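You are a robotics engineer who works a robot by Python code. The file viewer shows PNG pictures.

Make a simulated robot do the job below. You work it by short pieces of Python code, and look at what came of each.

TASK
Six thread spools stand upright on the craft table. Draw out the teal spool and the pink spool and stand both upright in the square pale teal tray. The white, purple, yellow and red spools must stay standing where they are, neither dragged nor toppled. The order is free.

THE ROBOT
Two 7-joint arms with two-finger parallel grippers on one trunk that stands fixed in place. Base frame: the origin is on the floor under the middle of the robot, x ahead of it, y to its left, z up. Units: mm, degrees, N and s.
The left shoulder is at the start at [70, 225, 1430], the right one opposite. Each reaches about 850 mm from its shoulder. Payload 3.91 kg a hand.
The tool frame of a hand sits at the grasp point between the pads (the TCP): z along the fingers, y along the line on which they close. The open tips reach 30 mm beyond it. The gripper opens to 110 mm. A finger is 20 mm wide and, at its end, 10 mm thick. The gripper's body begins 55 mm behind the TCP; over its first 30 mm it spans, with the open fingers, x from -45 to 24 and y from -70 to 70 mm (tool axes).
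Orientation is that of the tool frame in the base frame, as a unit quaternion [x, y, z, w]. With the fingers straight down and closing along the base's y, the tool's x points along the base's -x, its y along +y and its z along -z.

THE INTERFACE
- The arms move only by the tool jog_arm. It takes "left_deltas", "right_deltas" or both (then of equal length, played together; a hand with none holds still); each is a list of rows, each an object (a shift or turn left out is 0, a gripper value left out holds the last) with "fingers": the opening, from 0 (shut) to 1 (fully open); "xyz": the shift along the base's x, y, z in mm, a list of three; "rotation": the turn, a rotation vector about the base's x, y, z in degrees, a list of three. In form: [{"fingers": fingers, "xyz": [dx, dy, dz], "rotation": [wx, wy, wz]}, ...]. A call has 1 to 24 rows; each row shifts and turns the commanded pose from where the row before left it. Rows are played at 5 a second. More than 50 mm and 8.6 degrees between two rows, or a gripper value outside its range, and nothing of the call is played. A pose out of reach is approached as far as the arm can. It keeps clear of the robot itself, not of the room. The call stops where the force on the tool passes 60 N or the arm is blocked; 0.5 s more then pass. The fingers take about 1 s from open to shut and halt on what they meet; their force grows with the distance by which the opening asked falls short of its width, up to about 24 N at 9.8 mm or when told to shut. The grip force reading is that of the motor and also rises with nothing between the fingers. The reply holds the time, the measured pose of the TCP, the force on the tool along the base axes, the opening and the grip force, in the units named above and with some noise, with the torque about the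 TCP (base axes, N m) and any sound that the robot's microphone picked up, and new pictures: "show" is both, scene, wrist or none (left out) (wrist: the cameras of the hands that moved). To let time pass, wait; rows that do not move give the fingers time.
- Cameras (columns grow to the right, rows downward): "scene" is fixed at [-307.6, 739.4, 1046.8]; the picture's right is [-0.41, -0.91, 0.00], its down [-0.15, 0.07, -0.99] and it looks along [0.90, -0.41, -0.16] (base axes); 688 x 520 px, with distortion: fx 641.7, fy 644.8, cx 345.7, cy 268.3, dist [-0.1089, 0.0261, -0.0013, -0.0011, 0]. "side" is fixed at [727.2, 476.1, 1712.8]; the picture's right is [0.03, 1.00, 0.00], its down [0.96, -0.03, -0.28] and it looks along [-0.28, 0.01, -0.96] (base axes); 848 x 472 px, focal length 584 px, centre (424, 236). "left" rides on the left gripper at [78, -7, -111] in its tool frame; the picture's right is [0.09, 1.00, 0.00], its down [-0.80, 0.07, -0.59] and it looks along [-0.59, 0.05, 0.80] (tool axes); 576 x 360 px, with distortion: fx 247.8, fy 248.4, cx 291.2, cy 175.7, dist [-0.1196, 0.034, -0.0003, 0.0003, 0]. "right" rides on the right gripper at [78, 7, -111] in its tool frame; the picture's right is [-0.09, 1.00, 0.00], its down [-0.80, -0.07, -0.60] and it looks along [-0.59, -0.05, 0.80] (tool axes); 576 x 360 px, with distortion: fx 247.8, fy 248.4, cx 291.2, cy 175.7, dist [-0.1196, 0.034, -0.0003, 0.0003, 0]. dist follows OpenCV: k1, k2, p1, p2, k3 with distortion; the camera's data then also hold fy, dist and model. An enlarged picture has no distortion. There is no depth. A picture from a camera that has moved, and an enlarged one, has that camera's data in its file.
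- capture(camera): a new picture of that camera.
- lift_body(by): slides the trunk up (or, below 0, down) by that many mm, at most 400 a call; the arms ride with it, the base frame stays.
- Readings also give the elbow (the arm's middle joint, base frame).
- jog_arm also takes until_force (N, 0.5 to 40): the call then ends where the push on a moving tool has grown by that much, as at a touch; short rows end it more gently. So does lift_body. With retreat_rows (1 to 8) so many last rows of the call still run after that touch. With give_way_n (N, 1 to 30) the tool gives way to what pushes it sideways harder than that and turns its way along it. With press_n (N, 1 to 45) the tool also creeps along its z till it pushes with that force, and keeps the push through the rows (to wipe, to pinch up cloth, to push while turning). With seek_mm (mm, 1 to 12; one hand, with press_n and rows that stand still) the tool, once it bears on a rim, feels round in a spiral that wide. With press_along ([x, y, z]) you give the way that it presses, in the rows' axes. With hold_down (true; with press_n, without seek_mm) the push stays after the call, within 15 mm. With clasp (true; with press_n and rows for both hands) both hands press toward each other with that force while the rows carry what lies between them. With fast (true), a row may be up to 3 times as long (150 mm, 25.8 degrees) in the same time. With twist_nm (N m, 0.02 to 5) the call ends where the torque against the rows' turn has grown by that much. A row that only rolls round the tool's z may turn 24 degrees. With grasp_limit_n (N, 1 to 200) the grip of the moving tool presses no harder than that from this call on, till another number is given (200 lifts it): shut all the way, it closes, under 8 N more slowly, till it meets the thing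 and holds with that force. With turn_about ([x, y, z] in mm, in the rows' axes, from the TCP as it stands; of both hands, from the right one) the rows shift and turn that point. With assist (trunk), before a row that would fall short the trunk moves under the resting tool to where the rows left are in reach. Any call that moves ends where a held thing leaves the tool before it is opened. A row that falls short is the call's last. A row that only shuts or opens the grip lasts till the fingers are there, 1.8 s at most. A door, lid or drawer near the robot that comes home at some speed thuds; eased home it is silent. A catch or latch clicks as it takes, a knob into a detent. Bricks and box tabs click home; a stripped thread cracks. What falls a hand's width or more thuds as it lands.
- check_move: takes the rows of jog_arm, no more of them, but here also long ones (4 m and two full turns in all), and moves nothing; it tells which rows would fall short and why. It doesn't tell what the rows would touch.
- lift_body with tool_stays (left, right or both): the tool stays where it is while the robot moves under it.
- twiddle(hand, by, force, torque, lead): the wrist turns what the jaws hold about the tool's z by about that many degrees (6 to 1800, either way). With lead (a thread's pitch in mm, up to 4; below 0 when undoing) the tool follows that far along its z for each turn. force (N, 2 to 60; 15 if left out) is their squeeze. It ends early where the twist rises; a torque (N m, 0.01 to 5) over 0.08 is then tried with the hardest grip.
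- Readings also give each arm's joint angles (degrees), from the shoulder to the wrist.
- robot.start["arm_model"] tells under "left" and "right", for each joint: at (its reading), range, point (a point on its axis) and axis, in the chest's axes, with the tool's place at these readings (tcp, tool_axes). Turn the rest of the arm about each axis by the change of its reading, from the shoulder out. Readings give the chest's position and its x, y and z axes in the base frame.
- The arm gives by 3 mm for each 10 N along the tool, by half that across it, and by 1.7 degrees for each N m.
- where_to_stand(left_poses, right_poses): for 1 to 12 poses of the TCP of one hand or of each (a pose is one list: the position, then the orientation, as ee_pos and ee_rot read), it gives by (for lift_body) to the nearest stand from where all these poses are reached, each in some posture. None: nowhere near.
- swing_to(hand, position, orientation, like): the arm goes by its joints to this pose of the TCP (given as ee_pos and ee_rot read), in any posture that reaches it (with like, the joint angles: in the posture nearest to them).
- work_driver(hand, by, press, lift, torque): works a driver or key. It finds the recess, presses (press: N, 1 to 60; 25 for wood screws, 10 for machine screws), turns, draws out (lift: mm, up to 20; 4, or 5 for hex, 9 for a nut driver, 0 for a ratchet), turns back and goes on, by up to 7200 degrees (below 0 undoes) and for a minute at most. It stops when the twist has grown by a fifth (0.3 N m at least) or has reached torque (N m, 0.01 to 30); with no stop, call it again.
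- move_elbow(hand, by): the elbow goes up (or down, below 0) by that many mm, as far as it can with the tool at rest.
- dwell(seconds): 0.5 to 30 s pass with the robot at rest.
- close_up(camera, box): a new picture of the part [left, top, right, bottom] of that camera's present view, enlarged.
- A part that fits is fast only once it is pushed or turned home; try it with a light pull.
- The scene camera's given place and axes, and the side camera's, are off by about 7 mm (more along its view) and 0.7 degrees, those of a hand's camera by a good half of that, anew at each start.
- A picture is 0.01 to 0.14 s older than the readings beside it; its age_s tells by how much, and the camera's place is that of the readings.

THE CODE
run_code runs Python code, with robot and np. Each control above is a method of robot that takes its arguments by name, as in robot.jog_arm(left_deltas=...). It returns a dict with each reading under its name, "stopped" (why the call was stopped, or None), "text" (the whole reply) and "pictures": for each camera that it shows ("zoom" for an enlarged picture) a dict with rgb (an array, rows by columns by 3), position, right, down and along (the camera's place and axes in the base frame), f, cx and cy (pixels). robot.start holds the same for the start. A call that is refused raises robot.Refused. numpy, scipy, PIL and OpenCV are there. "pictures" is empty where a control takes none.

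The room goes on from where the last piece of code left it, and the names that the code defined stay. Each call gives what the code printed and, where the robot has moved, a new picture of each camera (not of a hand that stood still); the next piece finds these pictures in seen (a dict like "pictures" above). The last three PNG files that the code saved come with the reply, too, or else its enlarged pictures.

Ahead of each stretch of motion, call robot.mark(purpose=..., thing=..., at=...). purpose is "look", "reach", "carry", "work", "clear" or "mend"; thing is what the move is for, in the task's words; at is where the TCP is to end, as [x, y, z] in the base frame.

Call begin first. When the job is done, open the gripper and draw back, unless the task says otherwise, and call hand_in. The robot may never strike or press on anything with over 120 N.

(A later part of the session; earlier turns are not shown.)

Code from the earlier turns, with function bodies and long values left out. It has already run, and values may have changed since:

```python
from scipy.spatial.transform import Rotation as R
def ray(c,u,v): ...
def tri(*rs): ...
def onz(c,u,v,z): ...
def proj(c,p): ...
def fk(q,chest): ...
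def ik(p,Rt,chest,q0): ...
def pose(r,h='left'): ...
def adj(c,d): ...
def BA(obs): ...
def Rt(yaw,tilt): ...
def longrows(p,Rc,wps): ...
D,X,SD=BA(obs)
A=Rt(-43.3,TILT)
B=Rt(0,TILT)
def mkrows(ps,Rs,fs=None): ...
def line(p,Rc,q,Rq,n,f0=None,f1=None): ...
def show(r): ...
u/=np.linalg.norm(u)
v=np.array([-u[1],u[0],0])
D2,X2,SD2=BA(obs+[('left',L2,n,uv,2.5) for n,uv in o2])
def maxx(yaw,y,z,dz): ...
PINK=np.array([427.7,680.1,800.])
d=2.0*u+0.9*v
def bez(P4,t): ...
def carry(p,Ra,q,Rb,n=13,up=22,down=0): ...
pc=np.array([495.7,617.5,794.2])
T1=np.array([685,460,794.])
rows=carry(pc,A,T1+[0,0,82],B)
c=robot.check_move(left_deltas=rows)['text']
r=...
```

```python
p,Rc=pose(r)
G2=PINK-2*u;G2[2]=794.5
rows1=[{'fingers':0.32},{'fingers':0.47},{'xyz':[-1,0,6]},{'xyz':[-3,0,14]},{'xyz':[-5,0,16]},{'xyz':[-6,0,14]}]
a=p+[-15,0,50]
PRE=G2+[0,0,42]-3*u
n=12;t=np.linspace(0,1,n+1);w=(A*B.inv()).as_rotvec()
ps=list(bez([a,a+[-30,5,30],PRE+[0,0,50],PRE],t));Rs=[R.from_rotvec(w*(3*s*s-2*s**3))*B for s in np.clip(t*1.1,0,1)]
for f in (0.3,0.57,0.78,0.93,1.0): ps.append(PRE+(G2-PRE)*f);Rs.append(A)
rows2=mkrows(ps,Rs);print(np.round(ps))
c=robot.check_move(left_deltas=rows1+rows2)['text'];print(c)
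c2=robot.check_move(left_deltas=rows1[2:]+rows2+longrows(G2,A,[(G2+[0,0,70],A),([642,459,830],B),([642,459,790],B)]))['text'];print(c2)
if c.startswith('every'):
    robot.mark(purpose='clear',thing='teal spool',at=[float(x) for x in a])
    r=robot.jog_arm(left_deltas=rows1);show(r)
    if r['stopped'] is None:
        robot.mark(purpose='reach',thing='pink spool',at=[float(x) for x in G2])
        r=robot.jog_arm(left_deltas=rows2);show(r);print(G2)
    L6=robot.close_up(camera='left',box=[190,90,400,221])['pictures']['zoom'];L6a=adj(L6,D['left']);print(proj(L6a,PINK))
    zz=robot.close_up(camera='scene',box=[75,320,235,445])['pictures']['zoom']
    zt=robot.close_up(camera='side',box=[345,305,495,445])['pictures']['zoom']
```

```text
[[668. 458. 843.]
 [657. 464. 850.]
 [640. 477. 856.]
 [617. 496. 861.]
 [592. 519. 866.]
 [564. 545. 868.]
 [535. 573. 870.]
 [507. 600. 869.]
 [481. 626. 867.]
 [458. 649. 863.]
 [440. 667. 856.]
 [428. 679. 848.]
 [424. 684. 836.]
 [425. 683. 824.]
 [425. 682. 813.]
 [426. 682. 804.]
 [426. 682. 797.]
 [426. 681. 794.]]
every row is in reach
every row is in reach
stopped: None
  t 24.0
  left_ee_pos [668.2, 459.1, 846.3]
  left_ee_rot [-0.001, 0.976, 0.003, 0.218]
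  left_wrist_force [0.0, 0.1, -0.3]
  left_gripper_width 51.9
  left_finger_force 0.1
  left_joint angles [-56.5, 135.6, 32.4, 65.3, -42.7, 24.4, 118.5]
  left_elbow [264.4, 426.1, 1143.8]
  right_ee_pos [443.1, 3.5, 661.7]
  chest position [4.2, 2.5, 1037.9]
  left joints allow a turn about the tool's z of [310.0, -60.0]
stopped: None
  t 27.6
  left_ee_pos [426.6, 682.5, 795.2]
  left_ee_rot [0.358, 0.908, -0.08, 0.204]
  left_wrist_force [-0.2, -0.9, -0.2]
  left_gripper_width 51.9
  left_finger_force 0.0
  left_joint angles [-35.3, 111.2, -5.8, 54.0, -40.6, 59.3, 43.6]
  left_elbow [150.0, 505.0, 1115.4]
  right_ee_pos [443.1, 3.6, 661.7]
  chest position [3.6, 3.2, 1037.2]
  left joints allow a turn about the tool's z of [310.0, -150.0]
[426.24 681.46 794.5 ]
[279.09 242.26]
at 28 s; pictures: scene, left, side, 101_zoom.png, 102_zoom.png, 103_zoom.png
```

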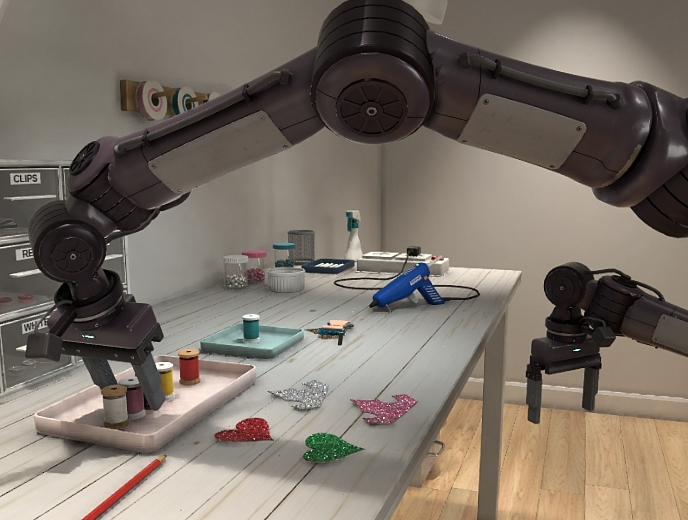

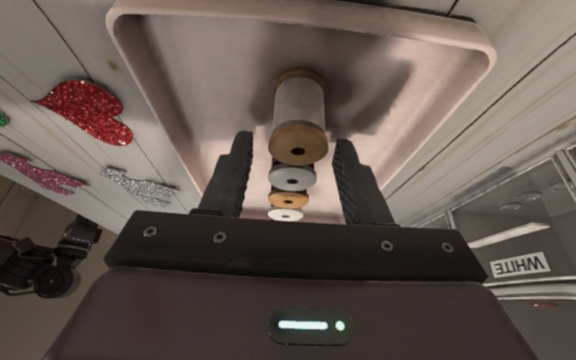

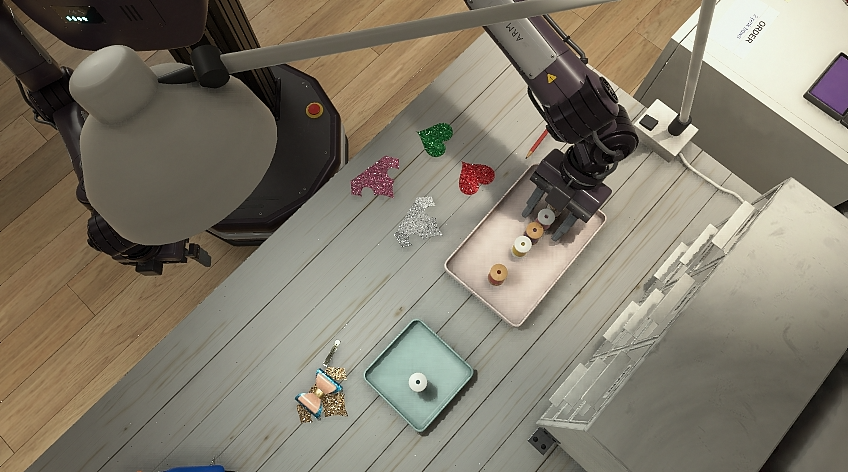

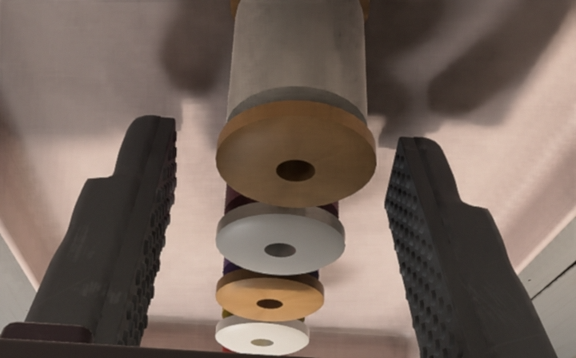

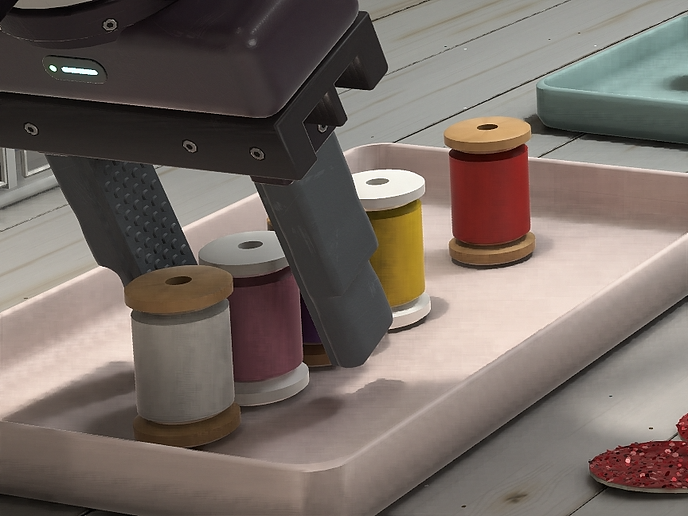

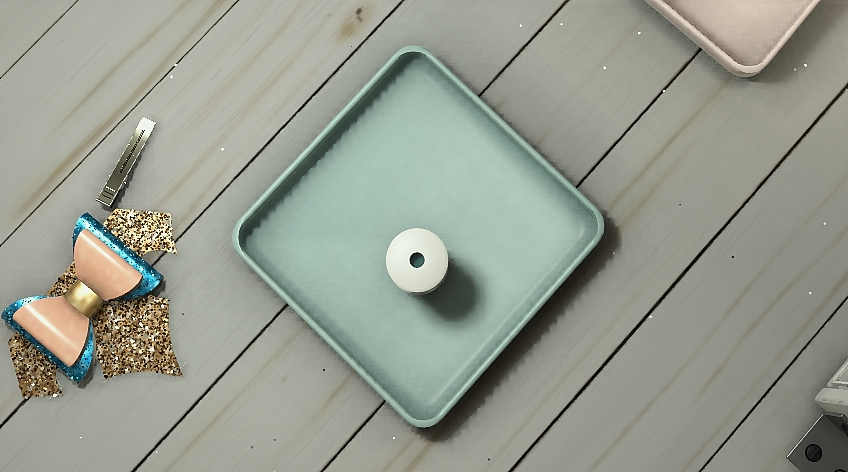

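```python
print('teal in tray',onz(adj(zt,D2['side']),417,260.5,799))
d=-0.6*v+[0,0,-0.4]
r=robot.jog_arm(left_deltas=[{'xyz':[float(a) for a in d],'fingers':0.37},{'fingers':0.30},{'fingers':0.0},{}],grasp_limit_n=12);show(r)
pg,Rg1=pose(r)
L4=robot.close_up(camera='left',box=[190,90,400,221])['pictures']['zoom']
zz=robot.close_up(camera='scene',box=[75,320,235,445])['pictures']['zoom']
zz2=robot.close_up(camera='side',box=[480,180,620,270])['pictures']['zoom']
```

```text
teal in tray [686.07 459.37 799.  ]
stopped: None
  t 29.7
  left_ee_pos [426.3, 682.1, 795.1]
  left_ee_rot [0.359, 0.908, -0.078, 0.204]
  left_wrist_force [-0.3, -0.8, 1.2]
  left_gripper_width 27.0
  left_finger_force 11.1
  left_joint angles [-35.2, 111.1, -5.9, 54.2, -40.6, 59.1, 43.5]
  left_elbow [150.0, 505.0, 1115.4]
  right_ee_pos [442.9, 3.5, 661.8]
  chest position [3.3, 2.9, 1037.3]
  right_mean force [0.2, -0.15, 0.07]
  left_mean force [0.0, -0.29, 0.61]
  left joints allow a turn about the tool's z of [310.0, -150.0]
at 30 s; pictures: scene, left, side, 106_zoom.png, 107_zoom.png, 108_zoom.png
```

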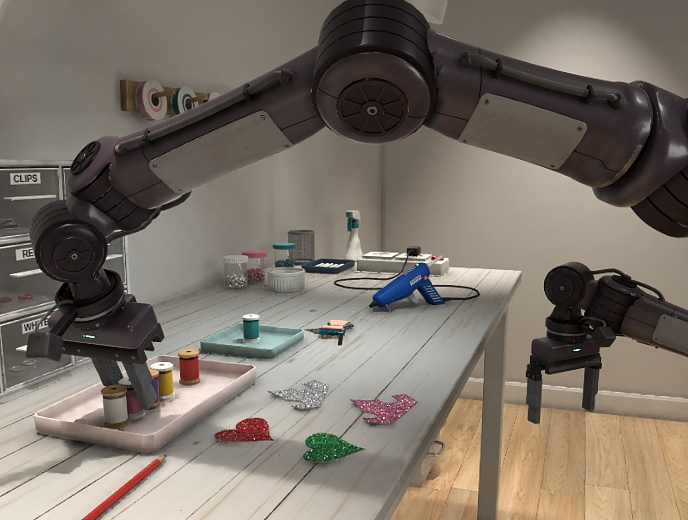

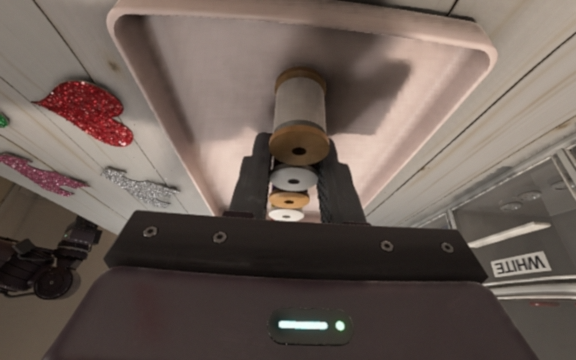

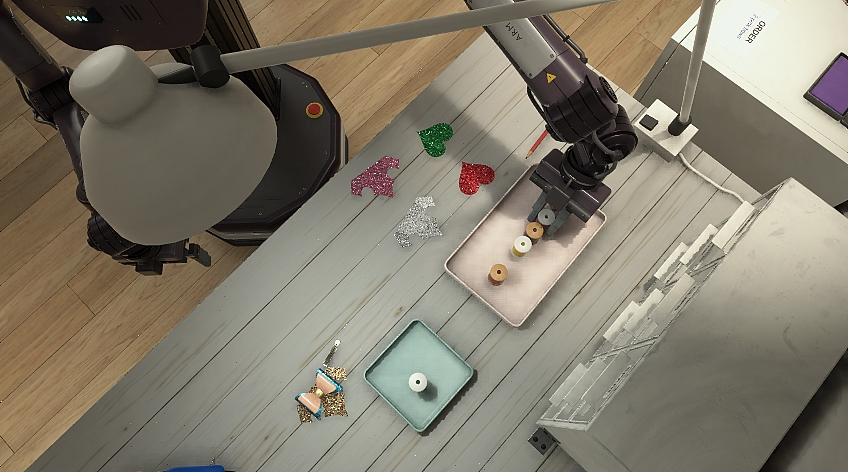

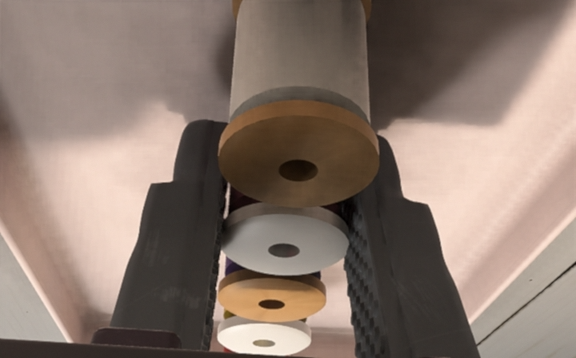

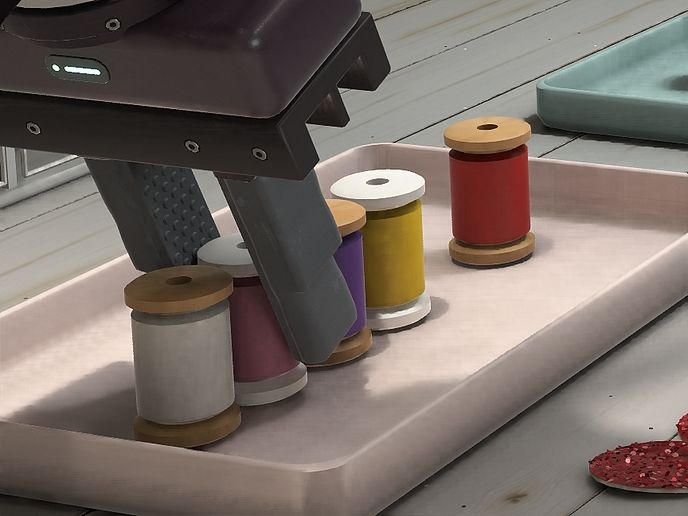

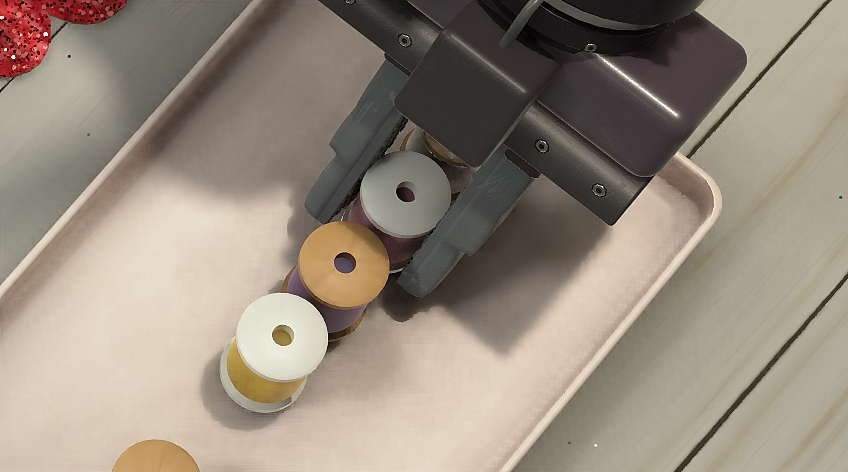

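```python
T2=np.array([641.5,459.5,794.])
rows=carry(pg,A,T2+[0,0,45],B,n=13,up=22,down=50)+[{'xyz':[0,0,-a]} for a in (11,10,8,5,3)]
print(np.round(pg+np.cumsum([x['xyz'] for x in rows],0)))
rows[-2]['xyz'][2]=-7;rows[-3]['xyz'][2]=-9;rows=rows[:-1]
c=robot.check_move(left_deltas=rows)['text'];print(len(rows),c)
if c.startswith('every'):
    robot.mark(purpose='carry',thing='pink spool',at=[float(a) for a in T2])
    r=robot.jog_arm(left_deltas=rows);show(r)
    if r['stopped'] is None:
        r=robot.jog_arm(left_deltas=[{'xyz':[0,0,-a]} for a in (2.5,2,1.5,1.2,1.2,1.2,1.2,1.2)],until_force=2.0);show(r)
    L5=robot.close_up(camera='left',box=[190,80,400,211])['pictures']['zoom']
    zz=robot.close_up(camera='scene',box=[190,275,320,370])['pictures']['zoom']
    zz2=robot.close_up(camera='side',box=[440,155,620,335])['pictures']['zoom']
```

```text
[[426. 682. 798.]
 [426. 682. 803.]
 [426. 682. 810.]
 [426. 682. 818.]
 [426. 682. 827.]
 [426. 682. 837.]
 [426. 682. 849.]
 [430. 678. 858.]
 [440. 668. 866.]
 [455. 652. 872.]
 [475. 632. 876.]
 [497. 609. 879.]
 [522. 584. 880.]
 [546. 558. 879.]
 [570. 533. 876.]
 [593. 510. 872.]
 [612. 490. 866.]
 [628. 474. 859.]
 [638. 463. 850.]
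 [642. 460. 839.]
 [642. 460. 828.]
 [642. 460. 818.]
 [642. 460. 810.]
 [642. 460. 805.]
 [642. 460. 802.]]
24 every row is in reach
stopped: None
  t 34.8
  left_ee_pos [642.4, 458.7, 802.8]
  left_ee_rot [0.001, 0.976, 0.0, 0.217]
  left_wrist_force [1.3, -0.1, 0.0]
  left_gripper_width 27.0
  left_finger_force 11.4
  left_joint angles [-56.9, 130.3, 31.0, 72.8, -39.3, 18.6, 119.0]
  left_elbow [249.0, 447.1, 1132.2]
  right_ee_pos [443.1, 3.6, 661.7]
  chest position [4.2, 2.0, 1037.5]
  left joints allow a turn about the tool's z of [310.0, -60.0]
stopped: stopped in row 6 (left hand): the force on the tool changed by as much as was asked; the commanded pose now lies on the row's line, as far along as the tool got
  t 36.6
  left_ee_pos [641.7, 460.0, 795.3]
  left_ee_rot [0.001, 0.976, 0.0, 0.217]
  left_wrist_force [0.1, -0.2, 0.6]
  left_gripper_width 27.0
  left_finger_force 12.3
  left_joint angles [-57.9, 130.3, 31.2, 72.6, -38.6, 18.2, 119.2]
  left_elbow [252.6, 446.1, 1130.4]
  right_ee_pos [443.1, 3.5, 661.7]
  chest position [4.0, 1.8, 1037.5]
  stopped in row 6 (left hand) the force on the tool changed by as much as was asked; the commanded pose now lies on the row's line, as far along as the tool got
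  left joints allow a turn about the tool's z of [310.0, -60.0]
at 37 s; pictures: scene, left, side, 113_zoom.png, 114_zoom.png, 115_zoom.png
```

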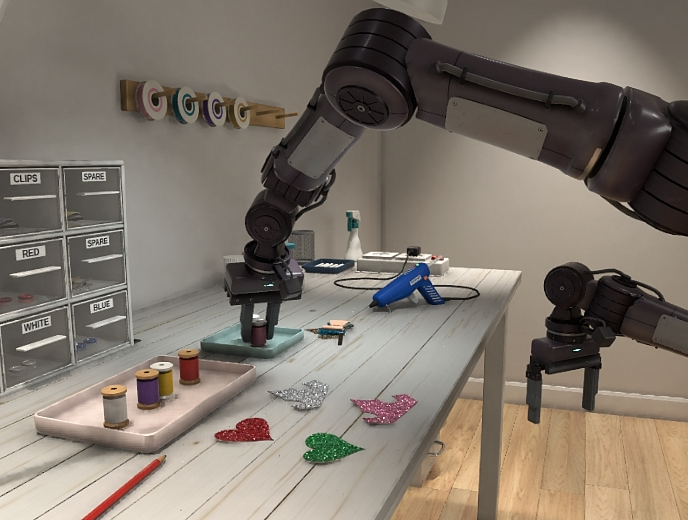

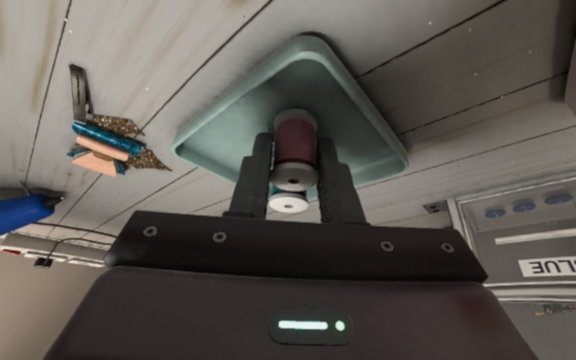

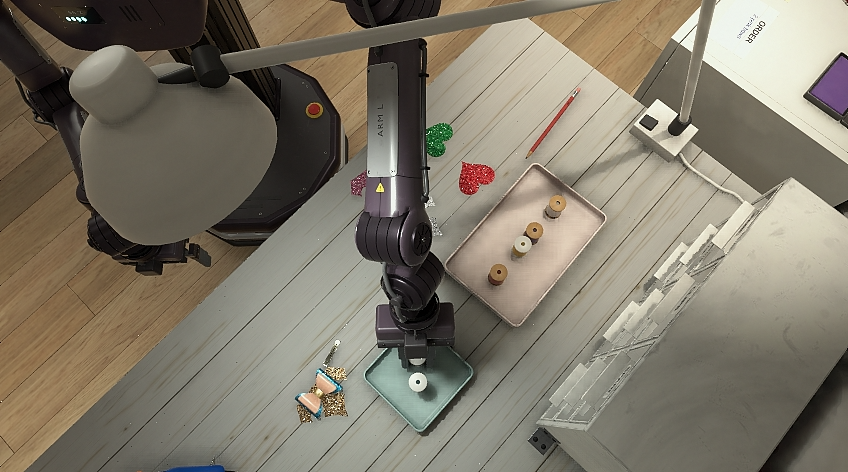

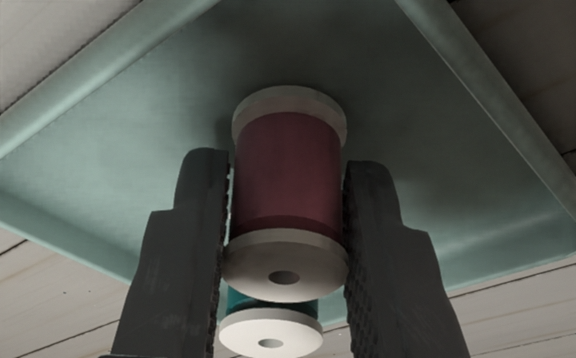

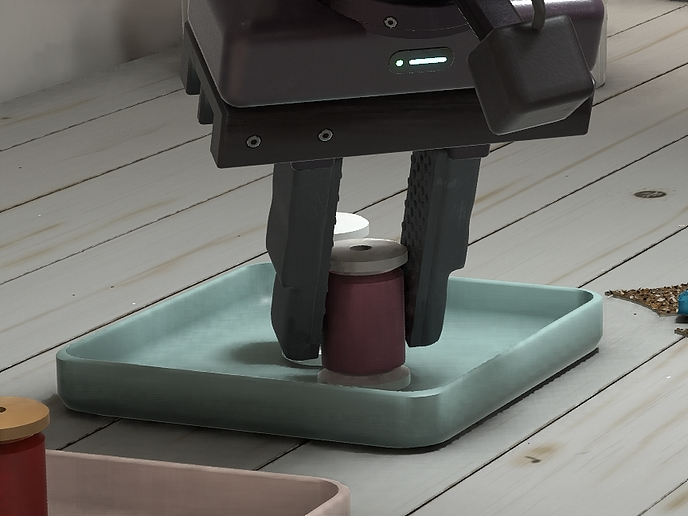

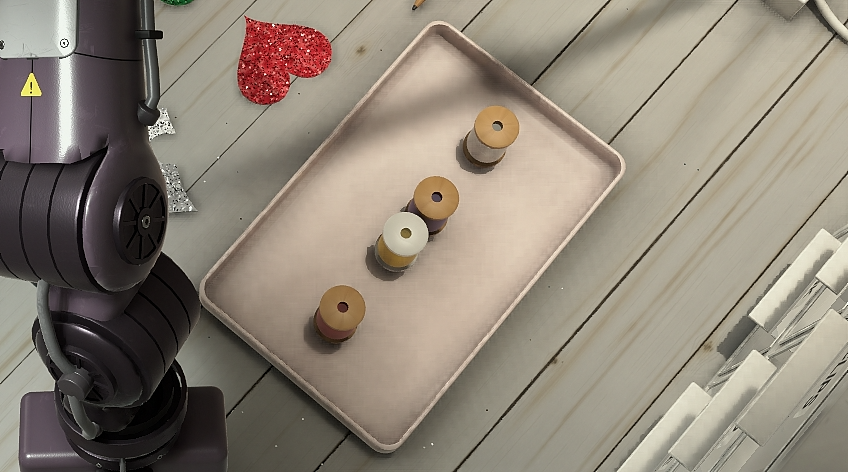

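```python
p,Rc=pose(r)
rows=[{'fingers':0.32},{'fingers':0.45},{'xyz':[-1,0,6]},{'xyz':[-3,0,14]},{'xyz':[-6,0,18]},{'xyz':[-12,0,20],'fingers':0.6},{'xyz':[-18,0,19],'fingers':0.8},{'xyz':[-19,0,15],'fingers':1.0},{'xyz':[-12,0,9]},{'xyz':[-5,0,4]}]
c=robot.check_move(left_deltas=rows)['text'];print(c)
if c.startswith('every'):
    robot.mark(purpose='clear',thing='pink spool',at=[float(x) for x in p+[-76,0,105]])
    r=robot.jog_arm(left_deltas=rows);show(r)
    zt=robot.close_up(camera='side',box=[345,305,495,445])['pictures']['zoom']
    zz=robot.close_up(camera='scene',box=[80,280,320,450])['pictures']['zoom']
    zz2=robot.close_up(camera='side',box=[440,155,620,335])['pictures']['zoom']
```

```text
every row is in reach
stopped: None
  t 39.4
  left_ee_pos [564.7, 459.9, 899.9]
  left_ee_rot [-0.001, 0.976, 0.001, 0.219]
  left_wrist_force [-0.3, 0.7, -0.4]
  left_gripper_width 109.9
  left_finger_force 0.1
  left_joint angles [-29.3, 118.6, 25.6, 90.9, -57.3, 15.3, 114.8]
  left_elbow [158.5, 483.2, 1160.9]
  right_ee_pos [443.1, 3.6, 661.8]
  chest position [3.3, 2.0, 1038.0]
  left joints allow a turn about the tool's z of [310.0, -60.0]
at 39 s; pictures: scene, left, side, 119_zoom.png, 120_zoom.png, 121_zoom.png
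```

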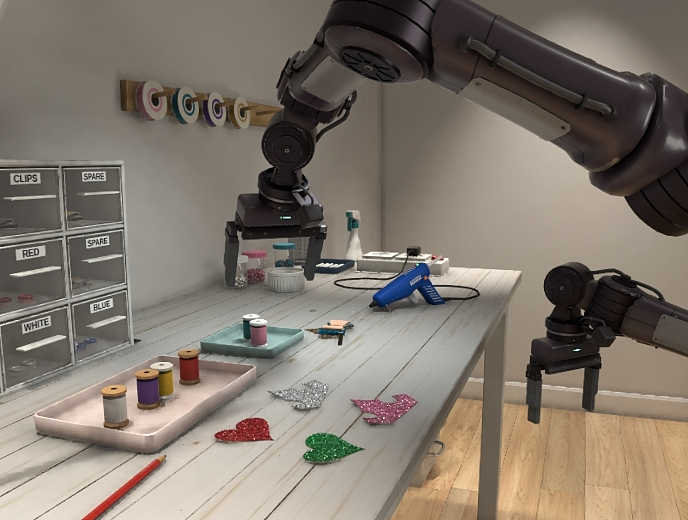

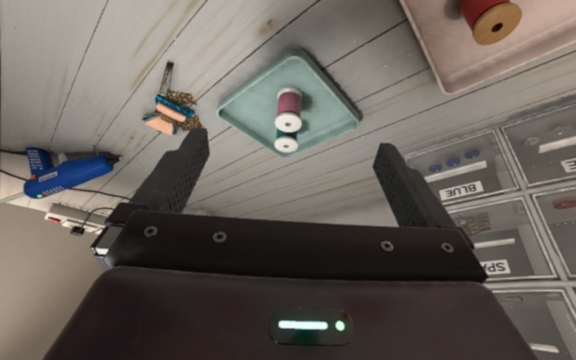

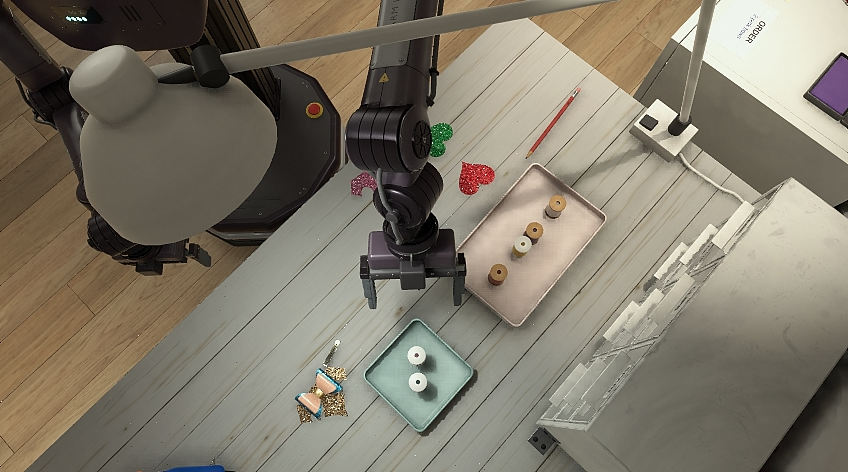

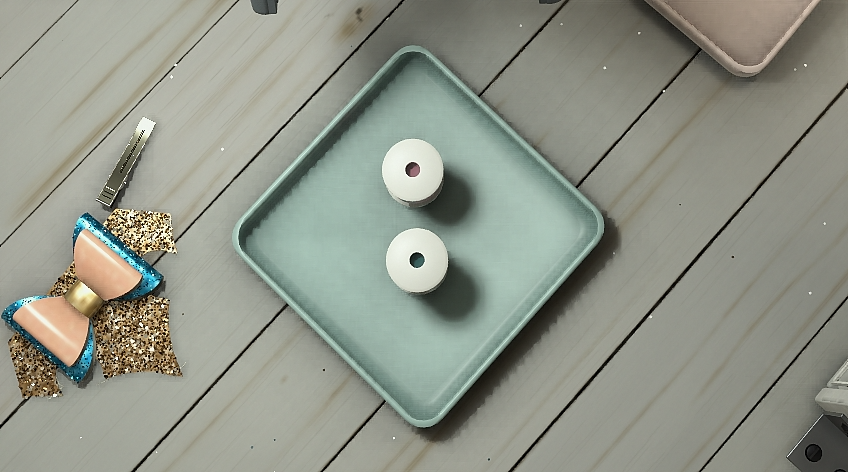

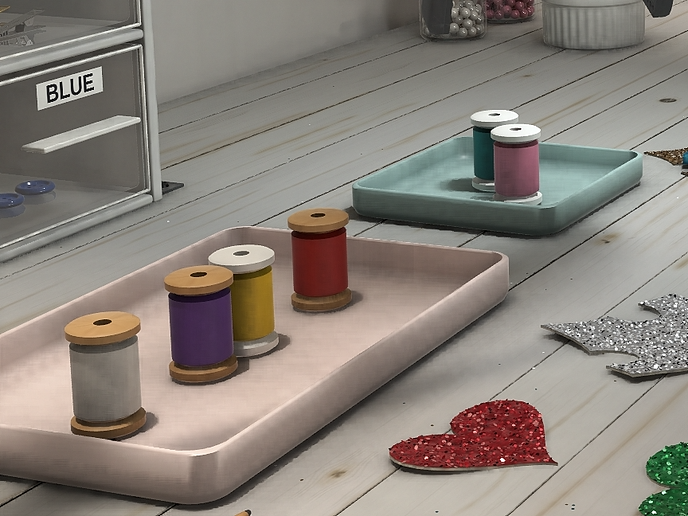

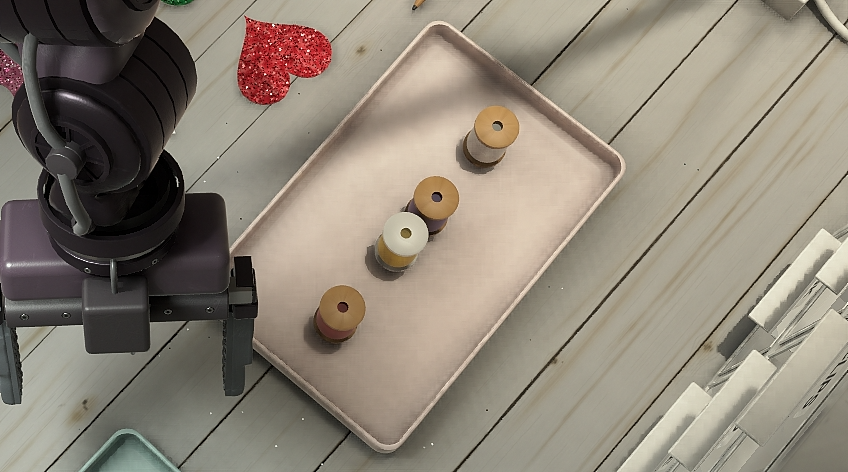

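Request:
hand_in()

```text
Handed in.
```

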